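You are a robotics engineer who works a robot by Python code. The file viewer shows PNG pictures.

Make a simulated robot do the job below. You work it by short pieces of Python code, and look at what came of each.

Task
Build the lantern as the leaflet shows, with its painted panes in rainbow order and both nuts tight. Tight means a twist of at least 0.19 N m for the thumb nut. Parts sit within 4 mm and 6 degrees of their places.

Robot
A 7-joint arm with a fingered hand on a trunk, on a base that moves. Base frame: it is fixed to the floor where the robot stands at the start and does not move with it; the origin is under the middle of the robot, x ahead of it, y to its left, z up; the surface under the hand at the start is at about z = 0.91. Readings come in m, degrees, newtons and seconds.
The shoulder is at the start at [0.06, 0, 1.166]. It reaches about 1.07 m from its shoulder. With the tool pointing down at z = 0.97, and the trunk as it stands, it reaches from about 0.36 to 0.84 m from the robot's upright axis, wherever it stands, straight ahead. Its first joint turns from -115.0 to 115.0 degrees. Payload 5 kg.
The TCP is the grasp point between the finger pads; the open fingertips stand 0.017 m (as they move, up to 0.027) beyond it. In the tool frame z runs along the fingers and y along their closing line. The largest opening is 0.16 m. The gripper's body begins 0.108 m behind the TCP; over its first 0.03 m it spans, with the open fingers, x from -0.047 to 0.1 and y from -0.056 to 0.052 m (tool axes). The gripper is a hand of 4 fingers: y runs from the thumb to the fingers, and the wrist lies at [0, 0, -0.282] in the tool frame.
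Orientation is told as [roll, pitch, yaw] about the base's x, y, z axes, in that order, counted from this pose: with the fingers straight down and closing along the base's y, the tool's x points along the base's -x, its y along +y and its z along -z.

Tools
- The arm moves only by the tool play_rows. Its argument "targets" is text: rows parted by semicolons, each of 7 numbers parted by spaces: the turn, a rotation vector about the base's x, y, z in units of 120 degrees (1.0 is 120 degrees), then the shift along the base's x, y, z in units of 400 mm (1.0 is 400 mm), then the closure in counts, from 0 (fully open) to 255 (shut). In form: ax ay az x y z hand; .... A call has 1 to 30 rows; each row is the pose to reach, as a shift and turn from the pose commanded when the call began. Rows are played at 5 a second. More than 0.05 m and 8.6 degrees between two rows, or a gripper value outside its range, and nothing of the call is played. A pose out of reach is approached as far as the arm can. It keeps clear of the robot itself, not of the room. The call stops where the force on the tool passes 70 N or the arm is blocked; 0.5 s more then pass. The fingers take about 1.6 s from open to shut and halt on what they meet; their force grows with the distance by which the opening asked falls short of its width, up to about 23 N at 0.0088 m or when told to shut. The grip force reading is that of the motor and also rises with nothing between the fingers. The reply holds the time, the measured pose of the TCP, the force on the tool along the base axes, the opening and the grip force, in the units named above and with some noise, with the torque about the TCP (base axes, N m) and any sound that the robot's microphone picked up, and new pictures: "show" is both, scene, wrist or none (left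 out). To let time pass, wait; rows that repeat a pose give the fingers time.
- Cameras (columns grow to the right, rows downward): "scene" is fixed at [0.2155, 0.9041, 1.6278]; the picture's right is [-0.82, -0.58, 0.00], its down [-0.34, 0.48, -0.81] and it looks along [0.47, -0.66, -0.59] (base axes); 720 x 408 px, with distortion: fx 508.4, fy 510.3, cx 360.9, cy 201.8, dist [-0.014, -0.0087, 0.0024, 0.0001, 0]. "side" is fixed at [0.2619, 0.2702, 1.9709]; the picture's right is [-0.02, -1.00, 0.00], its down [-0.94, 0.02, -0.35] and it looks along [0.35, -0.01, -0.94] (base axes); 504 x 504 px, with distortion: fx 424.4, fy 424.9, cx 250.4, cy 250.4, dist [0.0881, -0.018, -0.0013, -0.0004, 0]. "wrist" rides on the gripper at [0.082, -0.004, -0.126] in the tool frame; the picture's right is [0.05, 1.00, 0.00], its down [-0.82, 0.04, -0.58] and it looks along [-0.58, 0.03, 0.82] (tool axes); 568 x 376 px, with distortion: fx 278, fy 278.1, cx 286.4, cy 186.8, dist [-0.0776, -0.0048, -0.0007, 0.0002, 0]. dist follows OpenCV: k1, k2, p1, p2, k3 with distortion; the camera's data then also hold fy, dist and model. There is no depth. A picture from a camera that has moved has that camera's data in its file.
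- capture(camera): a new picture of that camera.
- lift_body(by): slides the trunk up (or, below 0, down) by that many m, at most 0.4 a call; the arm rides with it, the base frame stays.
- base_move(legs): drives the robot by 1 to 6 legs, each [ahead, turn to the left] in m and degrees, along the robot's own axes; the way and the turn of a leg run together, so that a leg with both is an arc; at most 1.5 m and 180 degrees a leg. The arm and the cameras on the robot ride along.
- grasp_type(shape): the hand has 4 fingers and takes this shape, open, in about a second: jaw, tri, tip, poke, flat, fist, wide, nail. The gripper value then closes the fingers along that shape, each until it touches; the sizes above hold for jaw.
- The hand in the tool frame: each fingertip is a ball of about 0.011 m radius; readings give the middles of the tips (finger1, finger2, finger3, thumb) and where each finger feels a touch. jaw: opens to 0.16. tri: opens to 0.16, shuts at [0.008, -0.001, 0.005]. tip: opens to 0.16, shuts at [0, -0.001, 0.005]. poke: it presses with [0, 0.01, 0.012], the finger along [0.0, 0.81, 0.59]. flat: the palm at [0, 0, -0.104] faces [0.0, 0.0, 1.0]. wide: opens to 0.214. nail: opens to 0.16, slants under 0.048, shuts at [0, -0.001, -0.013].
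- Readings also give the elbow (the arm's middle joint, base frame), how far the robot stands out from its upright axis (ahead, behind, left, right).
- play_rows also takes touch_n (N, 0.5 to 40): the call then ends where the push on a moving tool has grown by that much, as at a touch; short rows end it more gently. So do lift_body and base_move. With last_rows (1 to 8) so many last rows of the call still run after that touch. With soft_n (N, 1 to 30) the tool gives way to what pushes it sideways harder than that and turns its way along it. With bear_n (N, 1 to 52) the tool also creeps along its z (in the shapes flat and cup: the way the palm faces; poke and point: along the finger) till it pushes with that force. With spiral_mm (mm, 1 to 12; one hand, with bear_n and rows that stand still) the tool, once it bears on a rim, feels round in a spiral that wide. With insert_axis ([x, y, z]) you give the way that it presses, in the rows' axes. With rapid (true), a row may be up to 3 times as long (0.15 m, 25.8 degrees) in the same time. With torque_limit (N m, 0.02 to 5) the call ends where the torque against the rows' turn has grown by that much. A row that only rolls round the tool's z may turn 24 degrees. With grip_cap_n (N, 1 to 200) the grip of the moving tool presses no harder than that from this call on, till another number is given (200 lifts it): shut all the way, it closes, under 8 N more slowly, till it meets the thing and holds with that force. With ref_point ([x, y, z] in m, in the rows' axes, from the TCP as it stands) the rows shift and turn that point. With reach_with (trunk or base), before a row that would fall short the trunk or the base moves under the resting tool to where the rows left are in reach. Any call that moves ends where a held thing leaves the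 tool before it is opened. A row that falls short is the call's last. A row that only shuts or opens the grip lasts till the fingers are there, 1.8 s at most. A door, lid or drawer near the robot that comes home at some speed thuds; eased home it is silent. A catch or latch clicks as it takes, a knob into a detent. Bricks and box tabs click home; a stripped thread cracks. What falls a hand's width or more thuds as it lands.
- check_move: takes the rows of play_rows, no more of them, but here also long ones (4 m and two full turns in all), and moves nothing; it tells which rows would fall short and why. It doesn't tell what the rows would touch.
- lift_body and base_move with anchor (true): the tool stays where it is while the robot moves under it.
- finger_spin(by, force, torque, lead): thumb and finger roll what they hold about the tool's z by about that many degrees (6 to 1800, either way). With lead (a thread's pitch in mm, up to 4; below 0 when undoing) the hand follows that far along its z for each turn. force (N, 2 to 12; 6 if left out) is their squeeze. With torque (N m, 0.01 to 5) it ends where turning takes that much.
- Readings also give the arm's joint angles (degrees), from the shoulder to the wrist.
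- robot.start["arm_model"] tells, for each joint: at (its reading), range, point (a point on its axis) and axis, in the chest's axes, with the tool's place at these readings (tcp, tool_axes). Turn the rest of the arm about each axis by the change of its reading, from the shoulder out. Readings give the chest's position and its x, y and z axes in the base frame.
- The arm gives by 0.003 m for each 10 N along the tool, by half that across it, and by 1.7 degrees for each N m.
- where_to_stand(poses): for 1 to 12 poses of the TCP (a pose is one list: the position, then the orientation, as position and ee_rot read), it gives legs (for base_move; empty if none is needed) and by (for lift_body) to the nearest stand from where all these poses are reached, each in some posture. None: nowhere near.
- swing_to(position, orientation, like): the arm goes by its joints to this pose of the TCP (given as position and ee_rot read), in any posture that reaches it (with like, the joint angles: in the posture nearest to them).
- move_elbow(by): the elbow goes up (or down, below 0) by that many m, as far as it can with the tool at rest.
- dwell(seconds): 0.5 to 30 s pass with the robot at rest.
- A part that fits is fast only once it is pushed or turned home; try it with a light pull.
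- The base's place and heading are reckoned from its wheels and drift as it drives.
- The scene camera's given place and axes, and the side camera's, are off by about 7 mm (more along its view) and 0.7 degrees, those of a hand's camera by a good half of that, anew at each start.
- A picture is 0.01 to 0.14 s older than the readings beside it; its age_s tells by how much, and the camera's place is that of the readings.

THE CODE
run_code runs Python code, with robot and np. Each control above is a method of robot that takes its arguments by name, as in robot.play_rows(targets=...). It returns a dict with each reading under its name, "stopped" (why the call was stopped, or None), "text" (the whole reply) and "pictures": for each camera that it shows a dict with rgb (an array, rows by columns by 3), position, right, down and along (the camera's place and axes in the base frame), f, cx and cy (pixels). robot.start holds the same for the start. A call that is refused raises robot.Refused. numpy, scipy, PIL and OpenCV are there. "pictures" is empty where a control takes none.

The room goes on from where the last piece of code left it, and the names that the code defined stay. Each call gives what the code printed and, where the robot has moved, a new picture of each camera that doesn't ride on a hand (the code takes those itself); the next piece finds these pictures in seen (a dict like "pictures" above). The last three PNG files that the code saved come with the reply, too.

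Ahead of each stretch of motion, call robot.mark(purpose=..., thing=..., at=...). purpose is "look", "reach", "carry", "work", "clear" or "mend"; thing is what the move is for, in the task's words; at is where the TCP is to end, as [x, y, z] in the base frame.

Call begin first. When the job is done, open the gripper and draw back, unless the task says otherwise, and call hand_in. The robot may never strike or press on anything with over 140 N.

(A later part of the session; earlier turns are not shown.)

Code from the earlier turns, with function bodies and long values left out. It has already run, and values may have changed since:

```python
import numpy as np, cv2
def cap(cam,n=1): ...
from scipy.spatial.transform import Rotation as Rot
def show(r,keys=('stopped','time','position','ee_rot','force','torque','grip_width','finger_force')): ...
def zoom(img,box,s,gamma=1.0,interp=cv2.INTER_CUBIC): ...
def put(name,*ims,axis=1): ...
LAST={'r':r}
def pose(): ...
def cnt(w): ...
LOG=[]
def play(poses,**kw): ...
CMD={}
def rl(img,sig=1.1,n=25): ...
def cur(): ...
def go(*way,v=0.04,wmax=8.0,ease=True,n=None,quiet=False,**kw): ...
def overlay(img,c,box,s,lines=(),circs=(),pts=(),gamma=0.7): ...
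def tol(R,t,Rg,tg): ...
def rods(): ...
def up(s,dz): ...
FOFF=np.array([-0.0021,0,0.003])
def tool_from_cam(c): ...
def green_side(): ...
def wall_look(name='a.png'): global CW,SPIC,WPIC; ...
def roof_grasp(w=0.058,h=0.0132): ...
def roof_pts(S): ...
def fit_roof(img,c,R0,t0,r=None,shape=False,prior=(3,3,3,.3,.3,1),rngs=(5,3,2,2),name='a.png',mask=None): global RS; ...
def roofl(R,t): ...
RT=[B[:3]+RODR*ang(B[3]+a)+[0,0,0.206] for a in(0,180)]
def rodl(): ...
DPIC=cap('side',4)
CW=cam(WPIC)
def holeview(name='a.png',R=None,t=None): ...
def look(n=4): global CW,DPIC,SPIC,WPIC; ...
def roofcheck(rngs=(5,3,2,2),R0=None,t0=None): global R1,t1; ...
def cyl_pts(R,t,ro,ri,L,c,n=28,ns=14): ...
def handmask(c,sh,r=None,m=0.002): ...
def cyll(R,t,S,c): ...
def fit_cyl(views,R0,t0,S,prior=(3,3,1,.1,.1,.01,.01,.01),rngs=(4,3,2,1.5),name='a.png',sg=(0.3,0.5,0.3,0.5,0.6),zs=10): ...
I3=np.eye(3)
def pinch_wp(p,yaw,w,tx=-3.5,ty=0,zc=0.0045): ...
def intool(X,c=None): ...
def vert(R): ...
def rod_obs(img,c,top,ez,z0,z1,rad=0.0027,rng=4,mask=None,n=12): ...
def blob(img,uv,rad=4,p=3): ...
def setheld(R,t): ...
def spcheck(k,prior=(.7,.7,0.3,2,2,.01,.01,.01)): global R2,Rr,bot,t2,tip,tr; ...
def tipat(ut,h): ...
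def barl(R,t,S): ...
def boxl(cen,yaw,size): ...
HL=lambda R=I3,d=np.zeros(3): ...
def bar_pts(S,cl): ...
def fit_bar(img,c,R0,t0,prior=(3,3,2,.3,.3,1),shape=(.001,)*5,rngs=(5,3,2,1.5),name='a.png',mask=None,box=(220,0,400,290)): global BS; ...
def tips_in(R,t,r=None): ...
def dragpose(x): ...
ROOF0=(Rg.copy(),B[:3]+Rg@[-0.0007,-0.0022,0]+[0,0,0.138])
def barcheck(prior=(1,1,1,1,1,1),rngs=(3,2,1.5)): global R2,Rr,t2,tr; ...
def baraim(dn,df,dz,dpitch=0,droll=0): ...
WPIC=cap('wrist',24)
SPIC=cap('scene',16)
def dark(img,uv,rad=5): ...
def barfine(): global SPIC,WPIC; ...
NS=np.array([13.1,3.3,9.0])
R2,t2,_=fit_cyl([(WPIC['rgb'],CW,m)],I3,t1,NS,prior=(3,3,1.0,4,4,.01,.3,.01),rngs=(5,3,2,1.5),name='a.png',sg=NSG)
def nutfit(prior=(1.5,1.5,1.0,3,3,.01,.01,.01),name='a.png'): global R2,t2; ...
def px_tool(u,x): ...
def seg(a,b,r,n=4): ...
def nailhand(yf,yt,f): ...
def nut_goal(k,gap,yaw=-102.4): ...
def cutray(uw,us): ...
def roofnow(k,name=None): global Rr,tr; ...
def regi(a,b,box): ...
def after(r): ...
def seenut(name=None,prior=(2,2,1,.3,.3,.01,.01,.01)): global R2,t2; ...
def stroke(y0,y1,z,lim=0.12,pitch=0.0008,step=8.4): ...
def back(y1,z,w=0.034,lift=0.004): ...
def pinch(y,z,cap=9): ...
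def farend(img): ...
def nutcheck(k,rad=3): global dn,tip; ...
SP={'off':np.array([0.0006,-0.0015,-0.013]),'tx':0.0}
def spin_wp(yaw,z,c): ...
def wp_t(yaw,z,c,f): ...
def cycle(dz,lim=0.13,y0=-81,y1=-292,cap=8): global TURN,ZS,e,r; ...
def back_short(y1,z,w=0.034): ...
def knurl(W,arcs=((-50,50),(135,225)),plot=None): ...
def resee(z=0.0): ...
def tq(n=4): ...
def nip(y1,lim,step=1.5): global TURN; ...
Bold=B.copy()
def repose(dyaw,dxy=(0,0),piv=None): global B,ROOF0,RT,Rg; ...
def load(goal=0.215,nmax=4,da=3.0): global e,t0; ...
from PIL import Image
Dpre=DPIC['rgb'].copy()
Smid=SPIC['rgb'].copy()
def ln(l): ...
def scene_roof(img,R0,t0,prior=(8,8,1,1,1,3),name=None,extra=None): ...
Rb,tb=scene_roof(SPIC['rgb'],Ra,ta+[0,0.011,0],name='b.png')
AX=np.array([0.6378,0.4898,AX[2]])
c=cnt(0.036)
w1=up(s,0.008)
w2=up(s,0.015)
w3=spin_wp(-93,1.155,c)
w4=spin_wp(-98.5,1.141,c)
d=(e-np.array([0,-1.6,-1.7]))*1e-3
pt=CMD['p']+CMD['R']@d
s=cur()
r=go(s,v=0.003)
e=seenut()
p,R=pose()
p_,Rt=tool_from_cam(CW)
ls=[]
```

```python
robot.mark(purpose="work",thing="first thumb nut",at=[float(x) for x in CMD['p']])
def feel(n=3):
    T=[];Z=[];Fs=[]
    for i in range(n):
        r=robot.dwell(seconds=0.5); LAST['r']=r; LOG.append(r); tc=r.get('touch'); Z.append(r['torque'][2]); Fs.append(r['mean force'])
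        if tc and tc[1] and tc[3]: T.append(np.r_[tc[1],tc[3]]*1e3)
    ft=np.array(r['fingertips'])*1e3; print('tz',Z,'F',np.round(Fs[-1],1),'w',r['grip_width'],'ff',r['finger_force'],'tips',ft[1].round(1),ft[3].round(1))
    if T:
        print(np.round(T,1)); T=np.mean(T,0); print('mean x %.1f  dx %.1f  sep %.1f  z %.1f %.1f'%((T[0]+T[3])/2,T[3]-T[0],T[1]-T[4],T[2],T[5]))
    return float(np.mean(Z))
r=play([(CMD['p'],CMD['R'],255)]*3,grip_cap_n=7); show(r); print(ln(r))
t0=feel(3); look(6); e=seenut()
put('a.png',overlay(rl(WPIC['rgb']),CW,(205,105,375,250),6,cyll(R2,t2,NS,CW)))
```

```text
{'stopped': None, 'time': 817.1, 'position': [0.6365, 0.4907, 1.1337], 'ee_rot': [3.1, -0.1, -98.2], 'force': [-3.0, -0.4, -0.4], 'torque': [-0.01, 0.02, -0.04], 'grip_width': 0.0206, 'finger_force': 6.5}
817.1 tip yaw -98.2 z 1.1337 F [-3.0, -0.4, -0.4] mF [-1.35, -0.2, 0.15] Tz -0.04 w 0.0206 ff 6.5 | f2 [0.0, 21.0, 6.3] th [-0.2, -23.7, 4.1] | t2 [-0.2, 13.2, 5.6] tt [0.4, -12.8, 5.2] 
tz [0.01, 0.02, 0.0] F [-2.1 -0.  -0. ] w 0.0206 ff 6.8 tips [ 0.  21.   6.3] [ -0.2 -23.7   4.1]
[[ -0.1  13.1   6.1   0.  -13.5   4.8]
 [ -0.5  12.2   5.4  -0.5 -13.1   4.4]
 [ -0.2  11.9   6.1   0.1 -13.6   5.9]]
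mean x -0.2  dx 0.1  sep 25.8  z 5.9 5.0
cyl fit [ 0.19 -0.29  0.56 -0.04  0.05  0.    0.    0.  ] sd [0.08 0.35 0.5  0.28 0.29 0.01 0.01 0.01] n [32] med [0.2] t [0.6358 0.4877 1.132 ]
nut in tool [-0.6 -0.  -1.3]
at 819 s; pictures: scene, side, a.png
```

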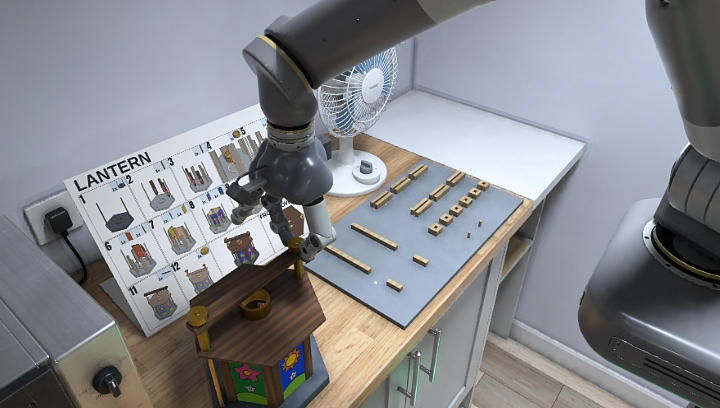

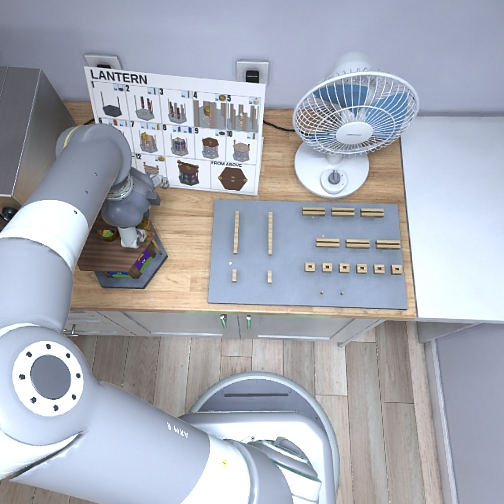

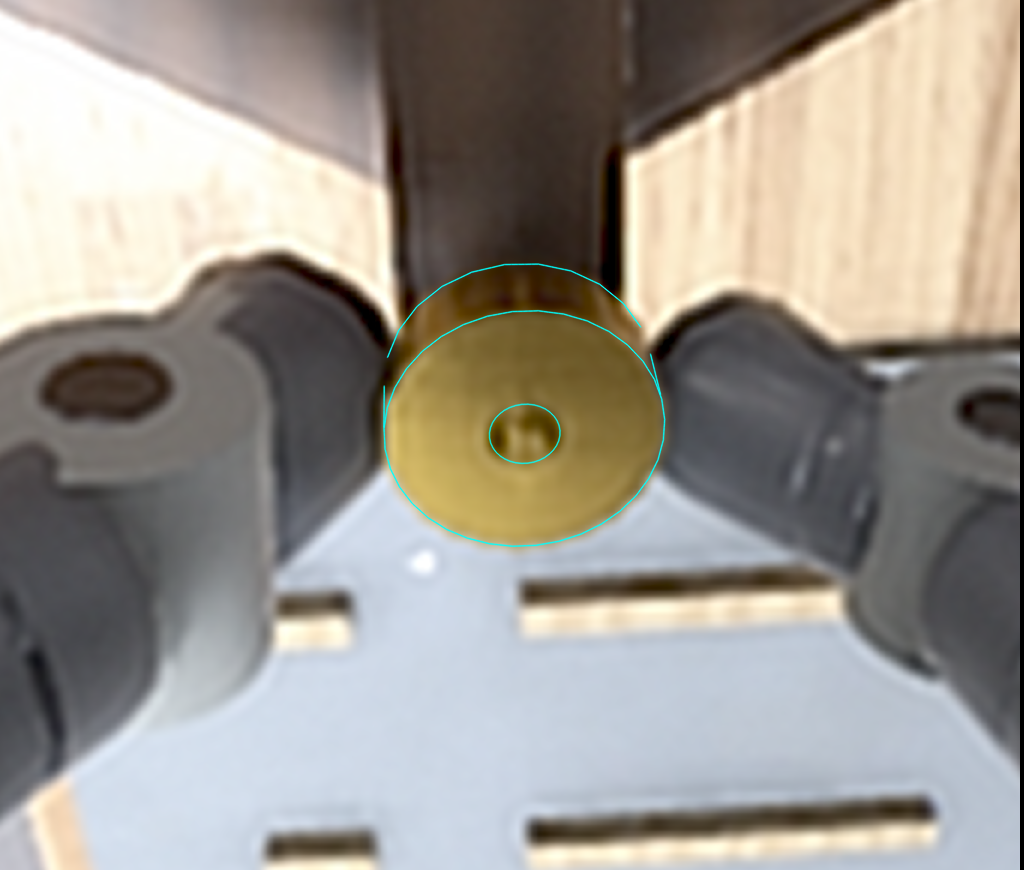

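```python
r=play([(CMD['p'],CMD['R'],255)]*3,grip_cap_n=15); print(ln(r))
if not r['stopped'] and abs(r['force'][1])<3 and r['grip_width']>0.018:
    r=play([(CMD['p'],CMD['R'],255)]*3,grip_cap_n=200); print(ln(r))
    t0=feel(2)
look(8); e=seenut(); WA1=(WPIC['rgb'].copy(),CW)
put('a.png',overlay(rl(WPIC['rgb']),CW,(205,105,375,250),6,cyll(R2,t2,NS,CW)))
```

```text
819.6 tip yaw -98.4 z 1.1371 F [-11.7, -18.5, 27.1] mF [-3.05, -4.34, 3.74] Tz 0.22 w 0.0189 ff 14.7 | f2 [0.0, 14.2, 4.5] th [0.6, -17.5, 1.9] | t2 None tt None 
cyl fit [ 1.43  0.72  0.34 -0.06 -0.    0.    0.    0.  ] sd [0.26 0.51 0.73 0.29 0.3  0.01 0.01 0.01] n [10] med [0.33] t [0.6386 0.4811 1.1364]
nut in tool [ 0.3  1.3 -1.6]
at 826 s; pictures: scene, side, a.png
```

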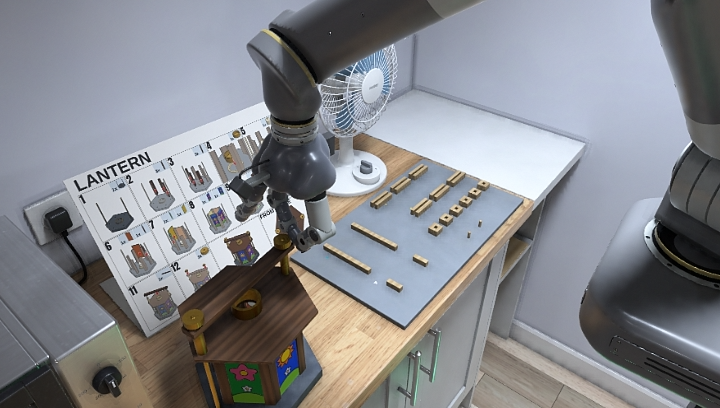

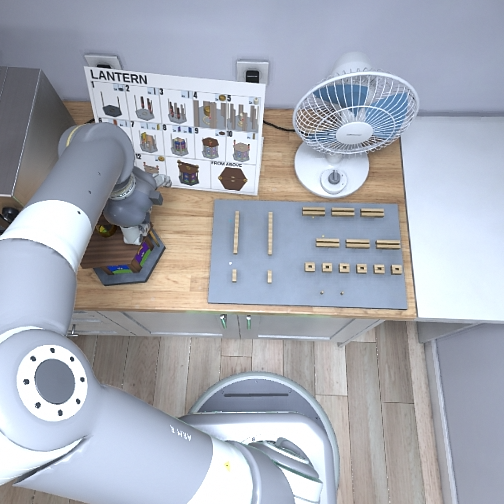

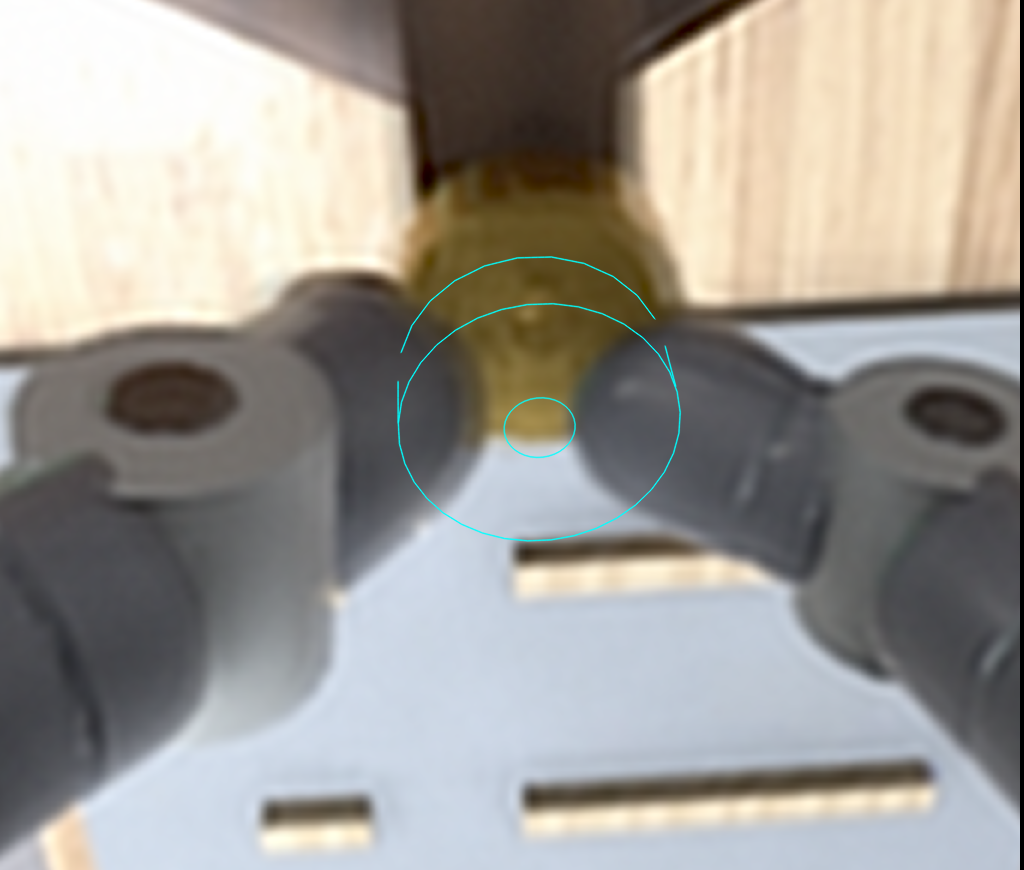

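```python
print(LAST['r']['text'])
Sprev=SPIC['rgb'].copy()
look(6)
put('a.png',zoom(rl(Smid),(165,215,345,408),3.8),zoom(rl(SPIC['rgb']),(165,215,345,408),3.8))
Image.fromarray(np.uint8(np.clip(rl(WPIC['rgb']),0,255))).resize((1136,752),Image.BICUBIC).save('b.png')
put('c.png',zoom(rl(Dpre),(50,170,200,310),4.5),zoom(rl(DPIC['rgb']),(50,170,200,310),4.5))
```

```text
time: 819.6
position: [0.6355, 0.4838, 1.1371]
ee_rot: [3.0, -0.1, -98.4]
force: [-11.7, -18.5, 27.1]
mean force: [-3.05, -4.34, 3.74]
torque: [-1.59, 0.23, 0.22]
grip_width: 0.0189
finger_force: 14.7
shape: tip
fingertips: [[0.0302, 0.104, 0.002], [0.0, 0.0142, 0.0045], [-0.0297, 0.095, 0.0046], [0.0006, -0.0175, 0.0019]]
joint angles: [-67.7, 36.3, -52.2, 103.6, 15.8, 63.5, -7.9]
elbow: [0.2753, 0.464, 1.6028]
joints allow a turn about the tool's z of: [260.0, -220.0]
trunk travel left (down, up): [-0.915, 0.075]
robot x, y, heading: [0.087, 0.25, -1.3]
stands out: [0.666, 0.302, 0.354, 0.345]
chest position: [0.0852, 0.2468, 1.3051]
chest axes: [[0.9998, -0.0196, 0.0009], [0.0196, 0.9998, 0.0016], [-0.001, -0.0016, 1.0]]
at 833 s; pictures: a.png, b.png, c.png
```

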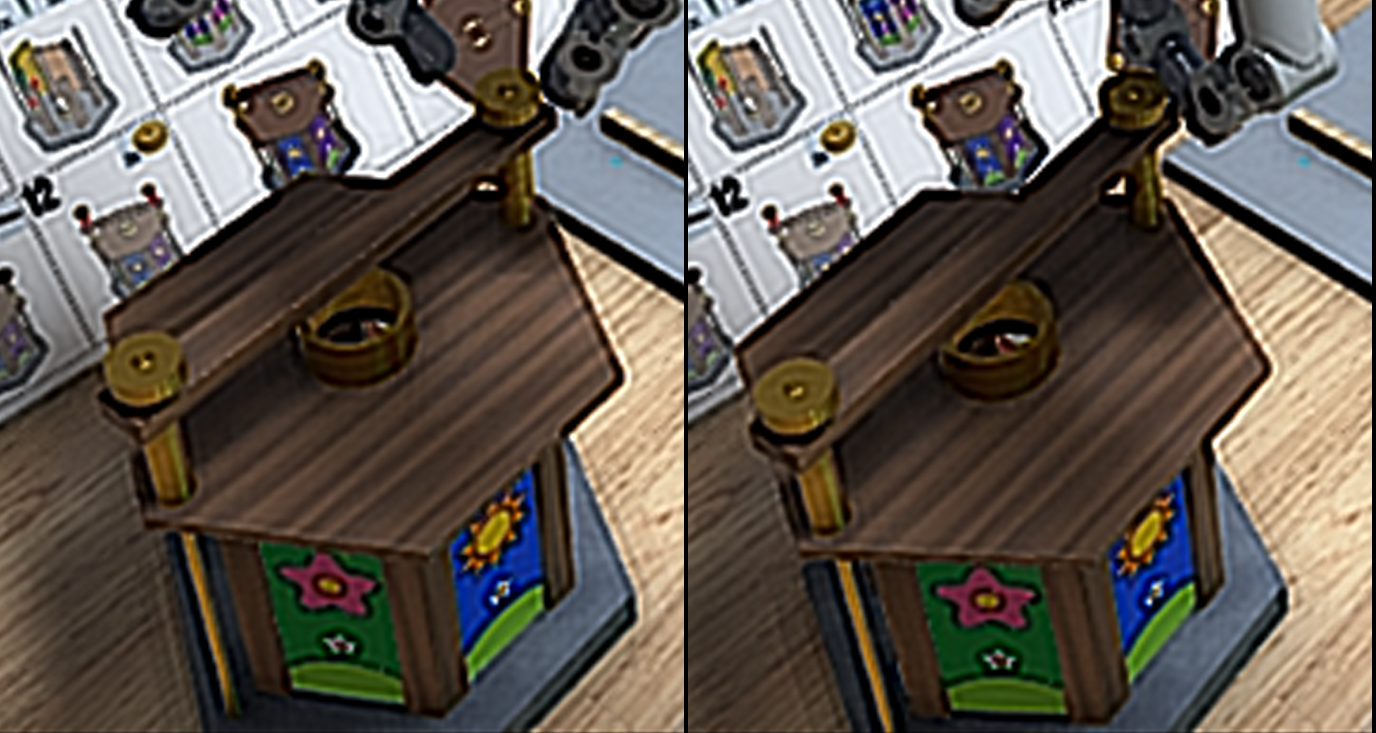

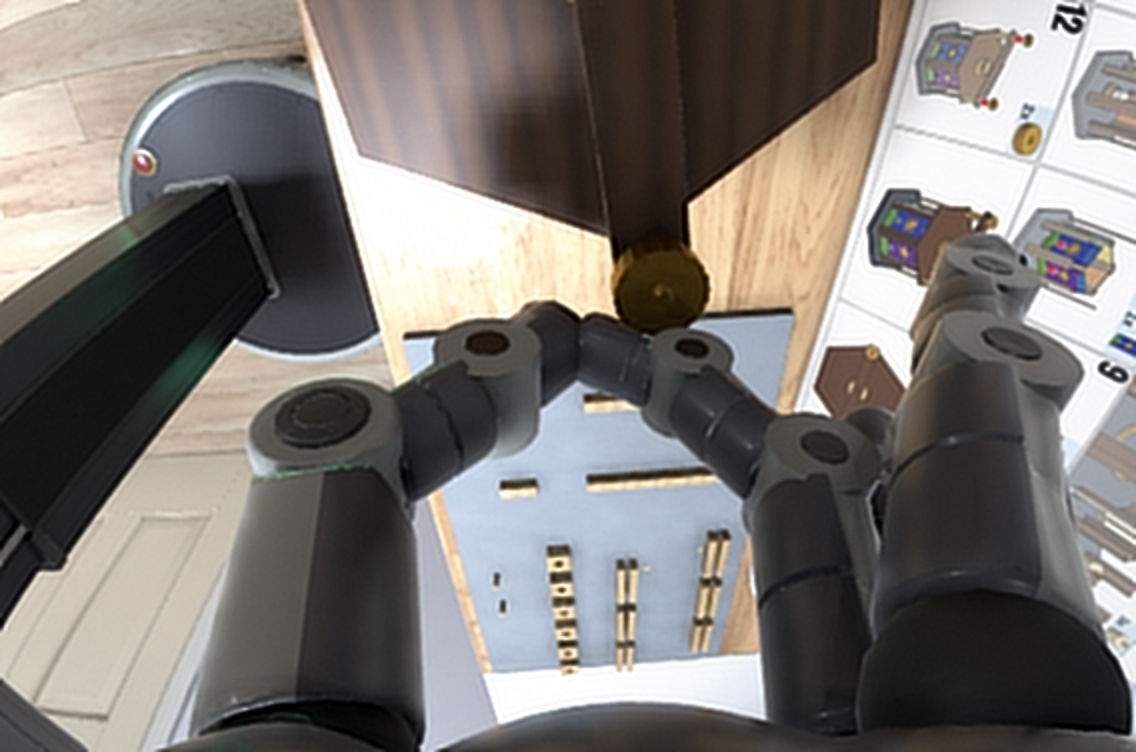

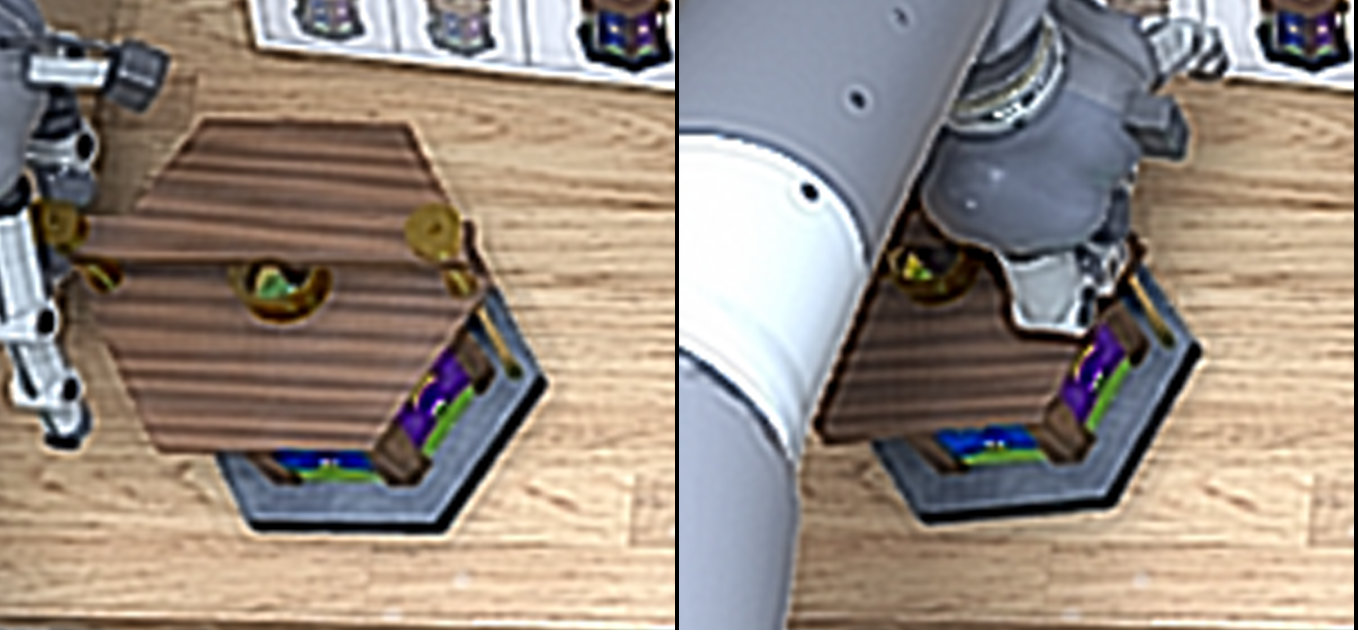

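```python
r=robot.dwell(seconds=0.5); LAST['r']=r; LOG.append(r); print(r['text'])
A=[cap('wrist',1) for i in range(3)]; S_=[cap('scene',1) for i in range(2)]
print([ (a.get('age_s'),np.round(a['position'],4)) for a in A])
d=np.abs(A[0]['rgb']-A[2]['rgb']).sum(-1); d2=np.abs(S_[0]['rgb']-S_[1]['rgb']).sum(-1)
put('a.png',np.uint8(np.clip(np.dstack([d*3]*3),0,255)),np.uint8(np.clip(np.dstack([d2*3]*3),0,255)))
```

```text
time: 835.5
position: [0.636, 0.4846, 1.1388]
ee_rot: [3.3, 0.0, -98.9]
force: [-5.6, -8.8, 11.4]
mean force: [-4.1, -9.53, 12.19]
torque: [0.04, -0.14, -0.13]
grip_width: 0.0062
finger_force: 14.4
shape: tip
fingertips: [[0.0302, 0.104, 0.002], [-0.0006, 0.0045, 0.0013], [-0.0297, 0.095, 0.0046], [0.0, -0.0112, 0.0019]]
touch: [-, [0.003, 0.0073, 0.0029], -, -]
joint angles: [-68.0, 36.1, -52.5, 103.7, 15.9, 63.5, -7.3]
elbow: [0.272, 0.4611, 1.6058]
trunk travel left (down, up): [-0.915, 0.075]
robot x, y, heading: [0.087, 0.25, -1.3]
stands out: [0.667, 0.302, 0.355, 0.345]
chest position: [0.085, 0.2473, 1.305]
chest axes: [[0.9998, -0.0187, 0.0011], [0.0187, 0.9998, 0.0012], [-0.0011, -0.0012, 1.0]]
[(0.036, array([0.6361, 0.5672, 1.2653])), (0.026, array([0.6361, 0.5672, 1.2653])), (0.05, array([0.6361, 0.5672, 1.2653]))]
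at 837 s; pictures: scene, side, a.png
```

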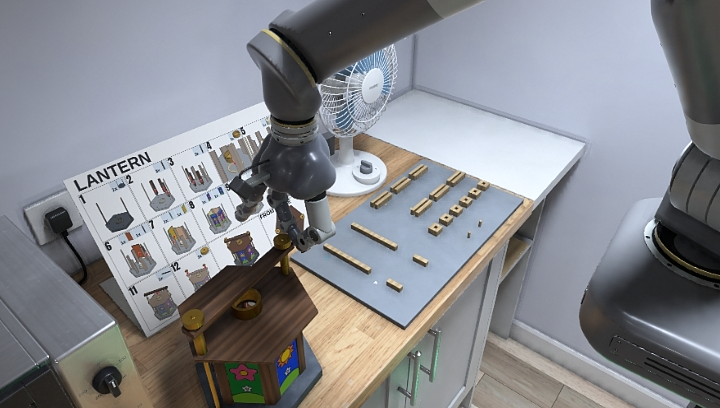

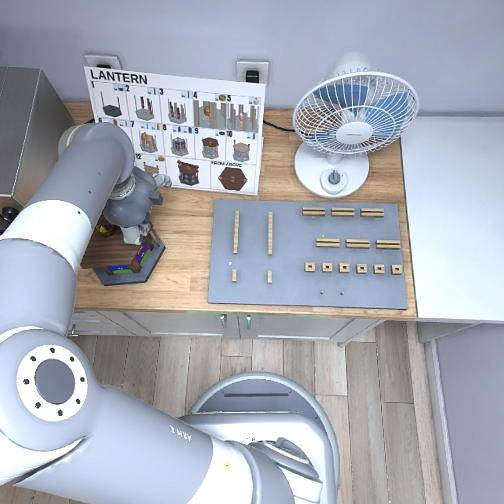

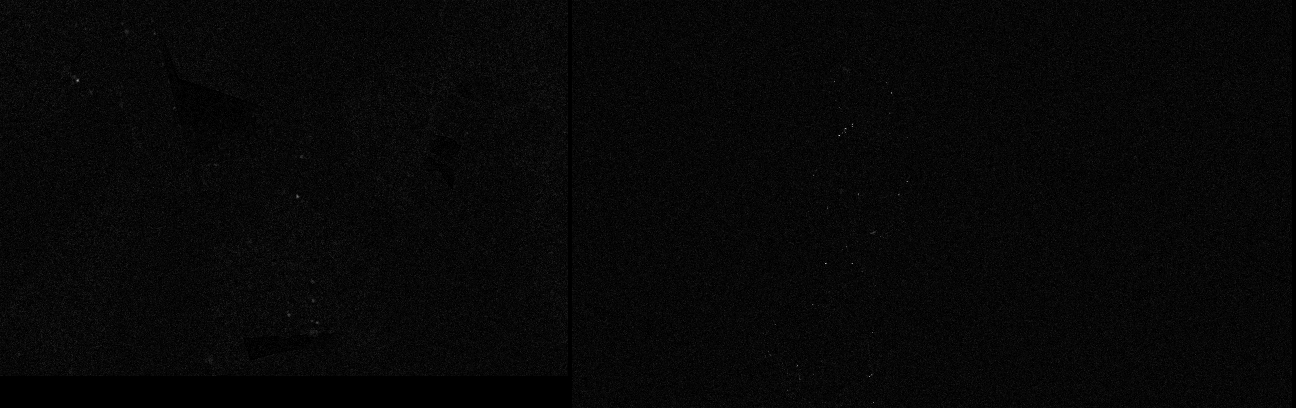

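```python
Wj=(WPIC['rgb'].copy(),CW)
s=cur(); pm=pose()[0]
w1=s.copy(); w1[:3]=pm+[-0.0005,-0.001,0.001]
w2=s.copy(); w2[:3]=pm+[-0.001,-0.003,0.010]
w3=s.copy(); w3[:3]=pm+[0.003,0.002,0.020]; w3[6]=cnt(0.036)
robot.mark(purpose="mend",thing="first thumb nut",at=[float(x) for x in w3[:3]])
r=go(w1,w2,w3,v=0.005,grip_cap_n=200); print(ln(r))
look(8)
Rc,tc_=scene_roof(SPIC['rgb'],Rot.from_euler('z',5,degrees=True).as_matrix()@Rb,tb+[0.007,0.005,0],name='a.png'); print(tc_,(tc_-tb)*1e3,tol(Rc,tc_,Rb,tb).round(2))
Image.fromarray(np.uint8(np.clip(rl(WPIC['rgb']),0,255))).resize((1136,752),Image.BICUBIC).save('b.png')
```

```text
{'stopped': 'stopped in row 2: the held thing left the tool; the commanded pose is now the measured one', 'time': 838.1, 'position': [0.6362, 0.4845, 1.1397], 'ee_rot': [3.4, 0.1, -99.1], 'force': [-4.9, -3.3, 4.8], 'torque': [0.0, -0.06, -0.04], 'grip_width': 0.0035, 'finger_force': 22.2}
838.1 tip yaw -99.1 z 1.1397 F [-4.9, -3.3, 4.8] mF None Tz -0.04 w 0.0035 ff 22.2 | f2 [0.2, 2.9, 2.1] th [0.8, -9.5, 1.5] | t2 None tt None stopped in row 2: the held thing left the too
roof fit [-2.98  3.33  1.54 -0.41 -0.23  1.78  0.   -0.   -0.    0.    0.  ] sd [0.35 0.38 0.53 0.11 0.15 0.15] n 88 med 0.17
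[0.6494 0.5874 1.0686] [10.168   8.0764  1.6964] [-8.57  9.82  1.25 -0.52 -0.12  6.78]
at 838 s; pictures: scene, side, a.png, b.png
```

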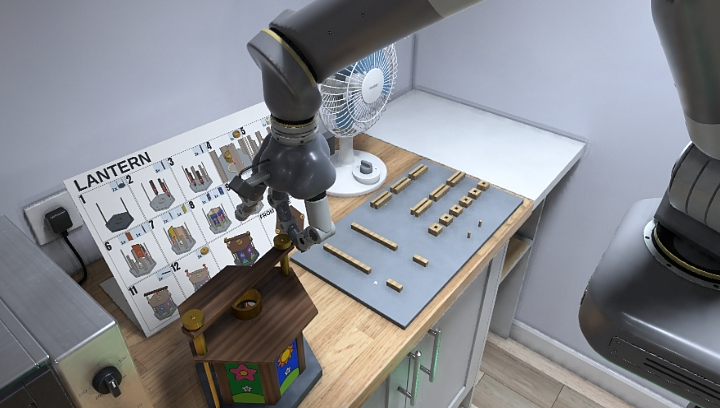

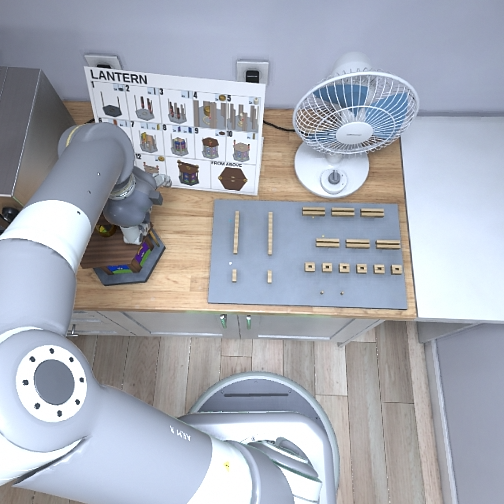

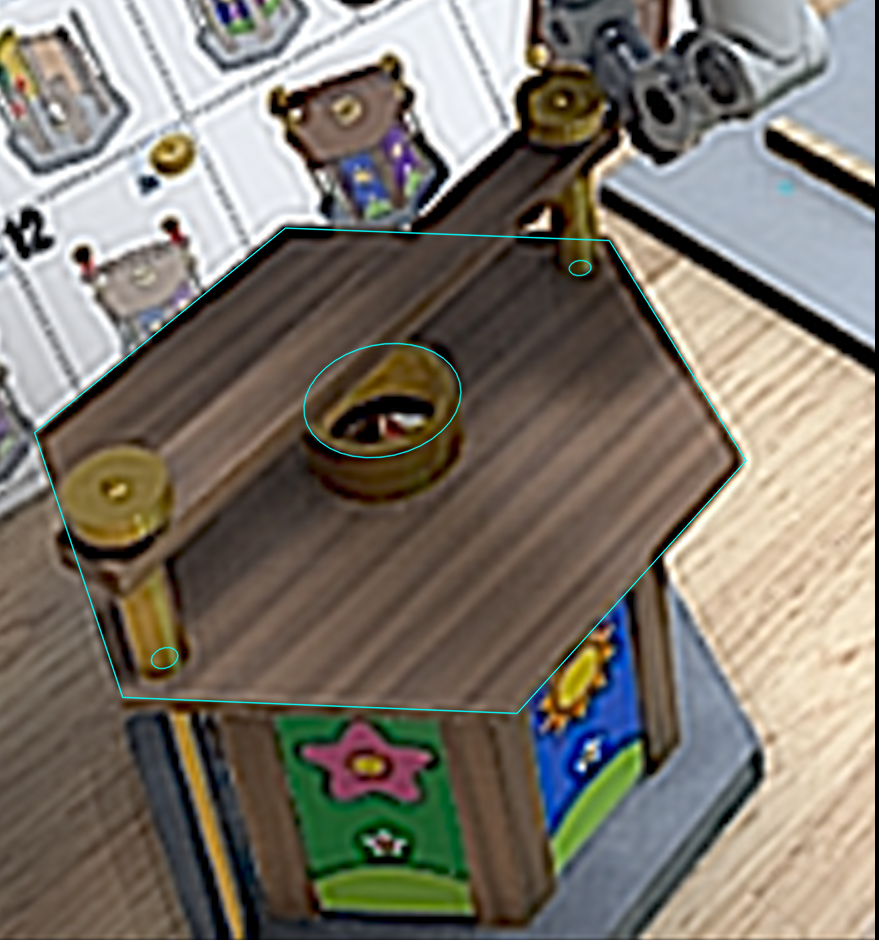

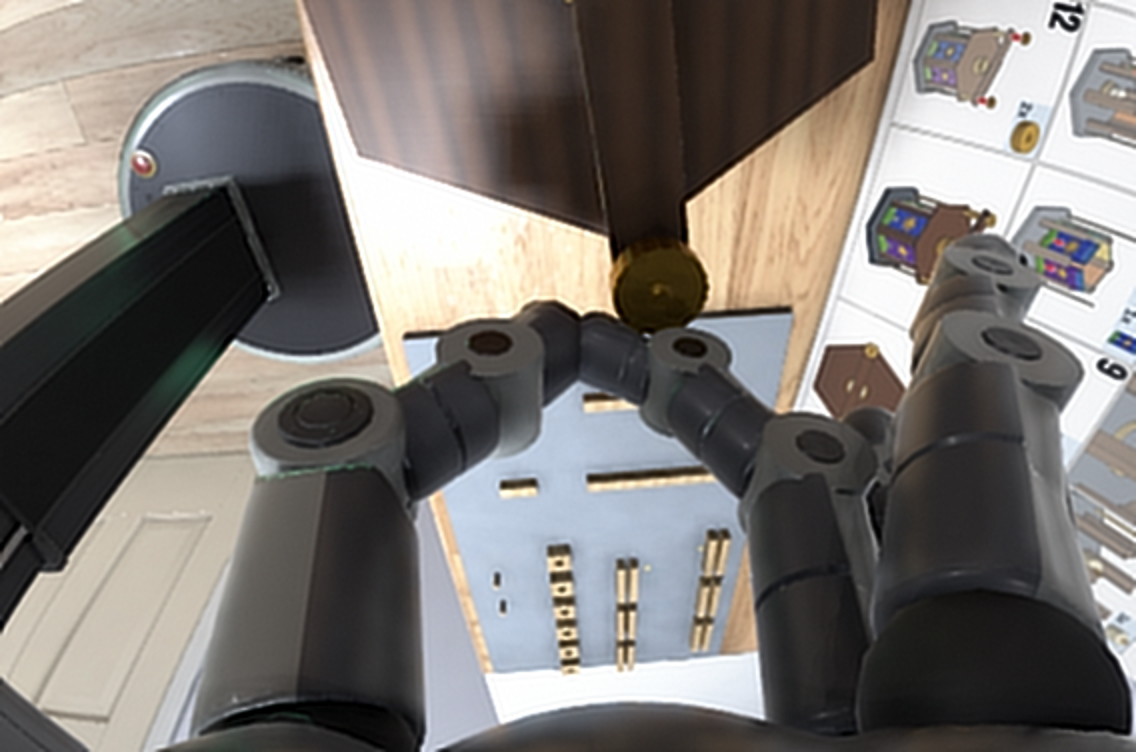

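```python
s=cur(); s[4]=-3; s[5]=0
w2=up(s,0.009); w2[1]-=0.002; w2[0]-=0.001
w3=up(s,0.020); w3[0]+=0.004; w3[1]+=0.002; w3[6]=cnt(0.036)
r=go(w2,w3,v=0.006); print(ln(r))
look(8); print(r['time'])
CMD['p']=pose()[0]
XA=tc_+Rc@np.array([0.0887,0,0]); print(XA, RT[0]-ROOF0[1])
setheld(I3,np.array([0.6570,0.4970,1.1325])); e=seenut(prior=(4,4,.7,.3,.3,.01,.01,.01)); e=seenut()
put('a.png',overlay(rl(WPIC['rgb']),CW,(225,70,395,215),6,cyll(R2,t2,NS,CW)))
```

```text
{'stopped': None, 'time': 839.8, 'position': [0.6429, 0.4872, 1.1574], 'ee_rot': [2.9, -0.3, -99.1], 'force': [0.2, 0.5, 0.9], 'torque': [-0.01, -0.01, 0.02], 'grip_width': 0.0354, 'finger_force': 0.1}
839.8 tip yaw -99.1 z 1.1574 F [0.2, 0.5, 0.9] mF None Tz 0.02 w 0.0354 ff 0.1 | f2 [0.0, 28.6, 6.7] th [0.0, -30.1, 3.6] | t2 None tt None 
839.8
[0.6558 0.4989 1.0669] [-0.0013 -0.0894  0.068 ]
cyl fit [ 1.23 -0.71  0.14 -0.01  0.02  0.   -0.    0.  ] sd [0.11 0.29 0.56 0.29 0.3  0.01 0.01 0.01] n [22] med [0.38] t [0.6582 0.4963 1.1326]
nut in tool [12.5 13.2 23.6]
cyl fit [ 0.07  0.12  0.19 -0.01  0.01  0.    0.    0.  ] sd [0.12 0.37 0.69 0.29 0.3  0.01 0.01 0.01] n [24] med [0.53] t [0.6583 0.4964 1.1328]
nut in tool [12.6 13.2 23.4]
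at 840 s; pictures: scene, side, a.png
```

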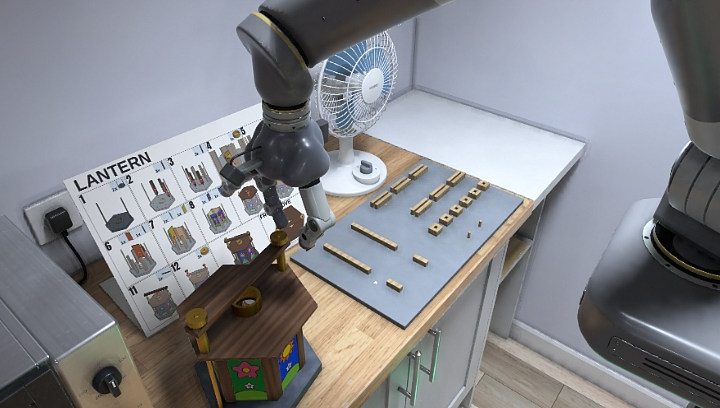

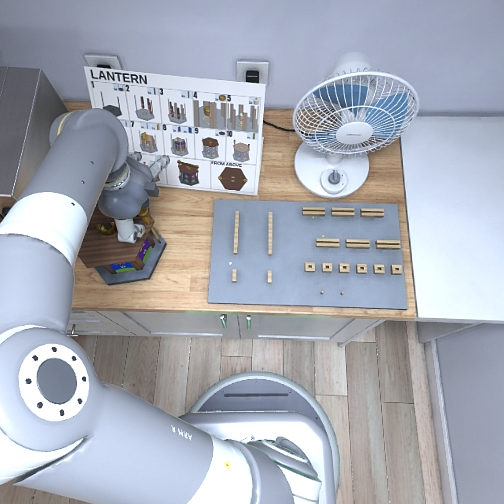

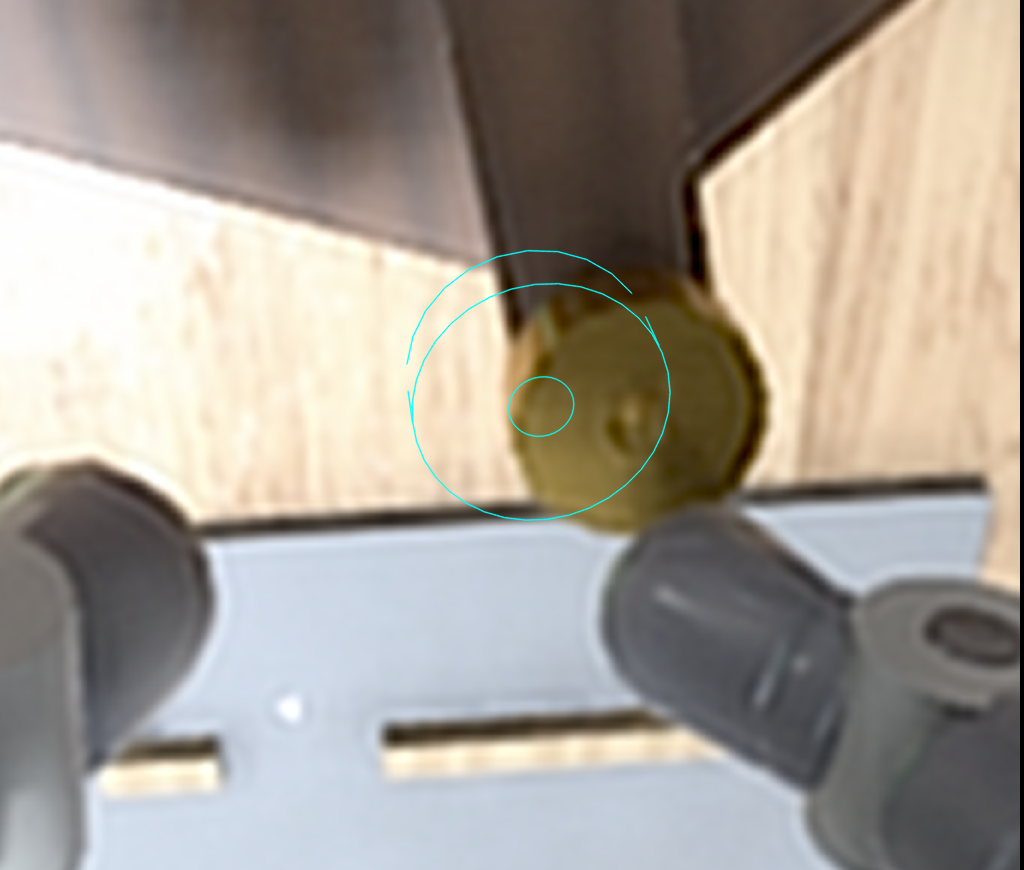

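```python
Rd,td=scene_roof(SPIC['rgb'],Rot.from_euler('z',3,degrees=True).as_matrix()@Rc,tc_+[0.004,0.0,0],name='b.png'); Rd,td=scene_roof(SPIC['rgb'],Rd,td,name='b.png'); print(td,(td-tc_)*1e3,tol(Rd,td,Rc,tc_).round(2), np.degrees(np.arctan2(Rd[1,0],Rd[0,0])), Bold)
setheld(I3,np.array([0.6675,0.4940,1.1325])); e=seenut(prior=(4,4,.7,.3,.3,.01,.01,.01)); e=seenut()
put('a.png',overlay(rl(WPIC['rgb']),CW,(225,70,395,215),6,cyll(R2,t2,NS,CW)))
put('c.png',zoom(rl(Dpre),(50,170,200,310),4.5),zoom(rl(DPIC['rgb']),(50,170,200,310),4.5))
```

```text
roof fit [ 2.43 -1.18  1.06 -0.08 -0.02  0.83  0.   -0.   -0.    0.    0.  ] sd [0.4  0.37 0.55 0.11 0.14 0.14] n 93 med 0.21
roof fit [-0.23 -0.25  0.33 -0.03  0.05  0.04  0.   -0.   -0.    0.    0.  ] sd [0.39 0.36 0.53 0.11 0.13 0.14] n 94 med 0.20
[0.6522 0.585  1.0699] [ 2.8345 -2.3919  1.3177] [ 2.56  2.68  1.32 -0.16  0.08  3.87] -81.99202808747879 [   0.6589    0.569     0.9289 -102.4164    0.0709]
cyl fit [ 0.89 -0.94 -0.39 -0.03  0.09 -0.    0.    0.  ] sd [0.1  0.24 0.45 0.28 0.29 0.01 0.01 0.01] n [32] med [0.17] t [0.6684 0.4931 1.1321]
nut in tool [10.9 23.7 24.6]
cyl fit [ 0.05 -0.15 -0.31 -0.06  0.07 -0.    0.    0.  ] sd [0.1  0.27 0.51 0.29 0.29 0.01 0.01 0.01] n [32] med [0.19] t [0.6684 0.4929 1.1318]
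nut in tool [10.8 23.7 24.9]
at 840 s; pictures: b.png, a.png, c.png
```

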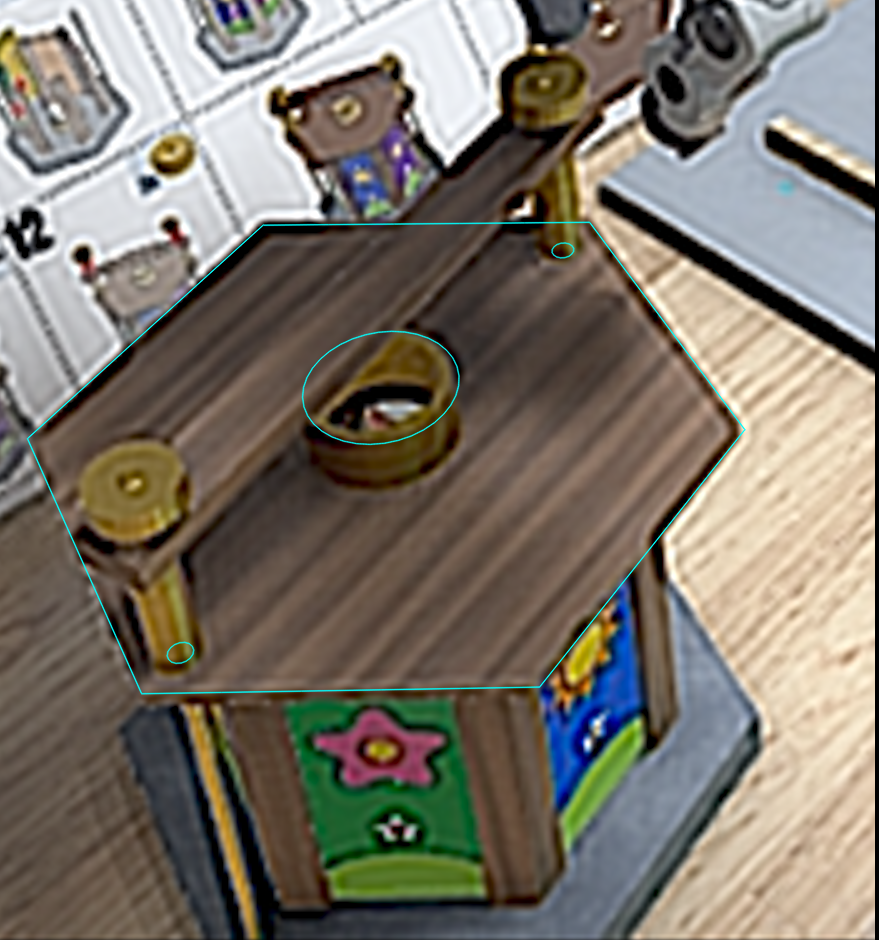

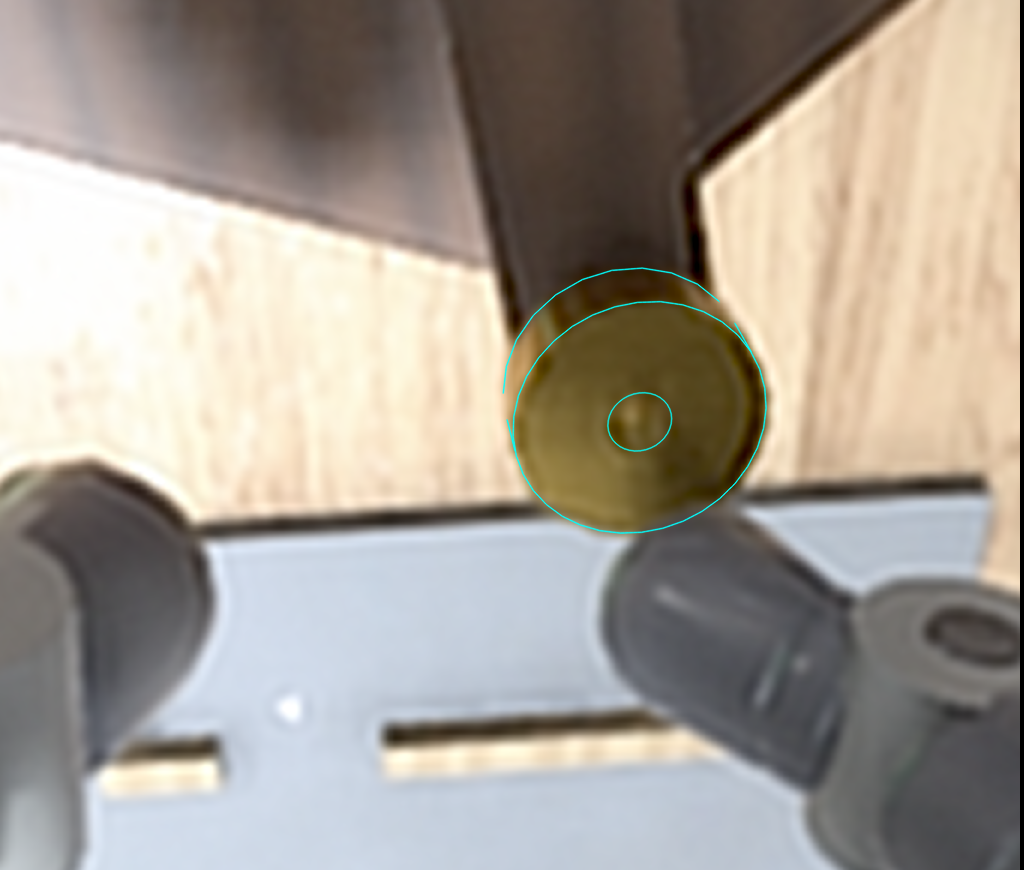

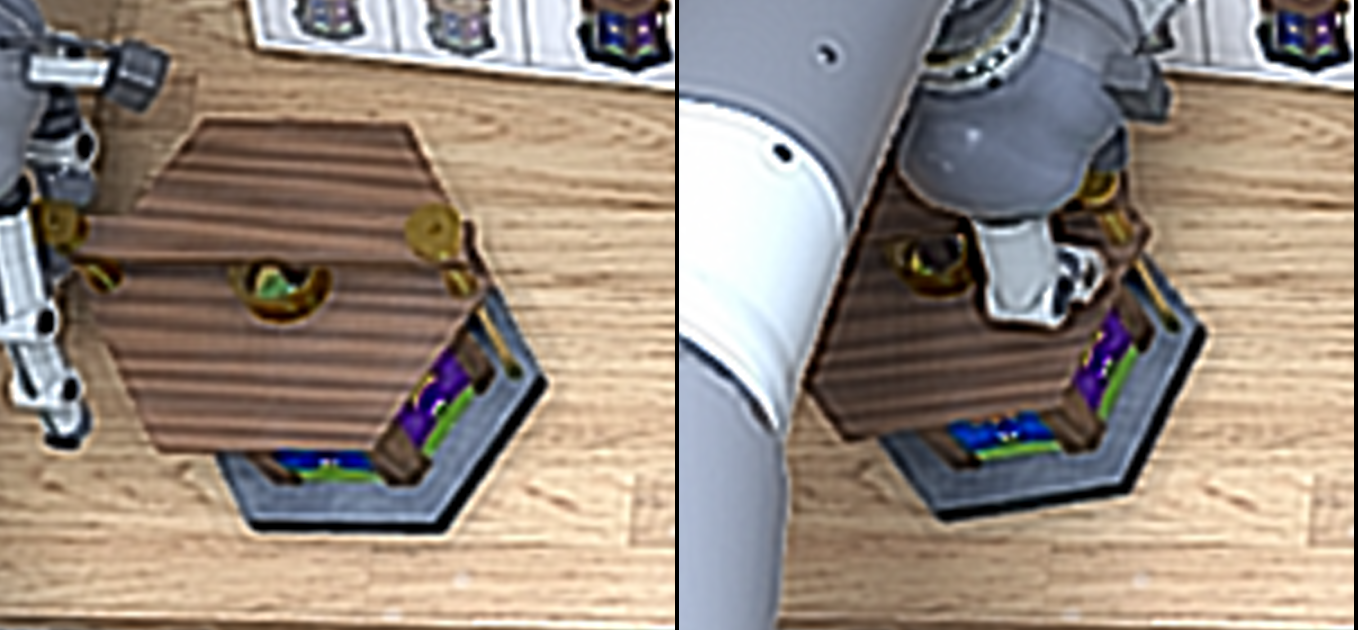

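```python
p,R=pose(); X=p+R@e*1e-3; print(X)
AX=np.r_[X[:2],AX[2]]; c=cnt(0.036); SP['off']=np.array([0,-0.0023,0.004])
robot.mark(purpose="reach",thing="first thumb nut",at=[float(x) for x in spin_wp(-80,1.138,0)[:3]])
w1=spin_wp(-84,1.158,c); w2=spin_wp(-80,1.148,c)
r=go(w1,w2,v=0.008); print(ln(r))
look(8); setheld(I3,np.array([0.6684,0.4929,1.1320])); e=seenut(prior=(3,3,1,.3,.3,.01,.01,.01)); e=seenut(); p,R=pose(); print(p-CMD['p'],p+R@e*1e-3)
put('a.png',overlay(rl(WPIC['rgb']),CW,(205,95,375,240),6,cyll(R2,t2,NS,CW)))
```

```text
[0.6692 0.4938 1.1336]
{'stopped': None, 'time': 841.6, 'position': [0.6708, 0.494, 1.1487], 'ee_rot': [2.8, -0.3, -79.7], 'force': [-0.1, -0.2, -1.4], 'torque': [0.01, -0.01, 0.01], 'grip_width': 0.035, 'finger_force': 0.1}
841.6 tip yaw -79.7 z 1.1487 F [-0.1, -0.2, -1.4] mF None Tz 0.01 w 0.035 ff 0.1 | f2 [-0.1, 28.0, 7.5] th [0.0, -30.1, 3.6] | t2 None tt None 
cyl fit [ 0.64  0.52  0.07 -0.09 -0.04 -0.    0.    0.  ] sd [0.1  0.28 0.47 0.28 0.29 0.01 0.01 0.01] n [41] med [0.23] t [0.669  0.4934 1.1321]
nut in tool [ 0.2 -3.3 14. ]
cyl fit [-0.01  0.02  0.04 -0.09 -0.03 -0.    0.    0.  ] sd [0.1  0.28 0.47 0.28 0.29 0.01 0.01 0.01] n [41] med [0.22] t [0.669  0.4934 1.1321]
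nut in tool [ 0.2 -3.3 14. ]
[-0.0005 -0.0001  0.0007] [0.6682 0.4937 1.1346]
at 842 s; pictures: scene, side, a.png
```

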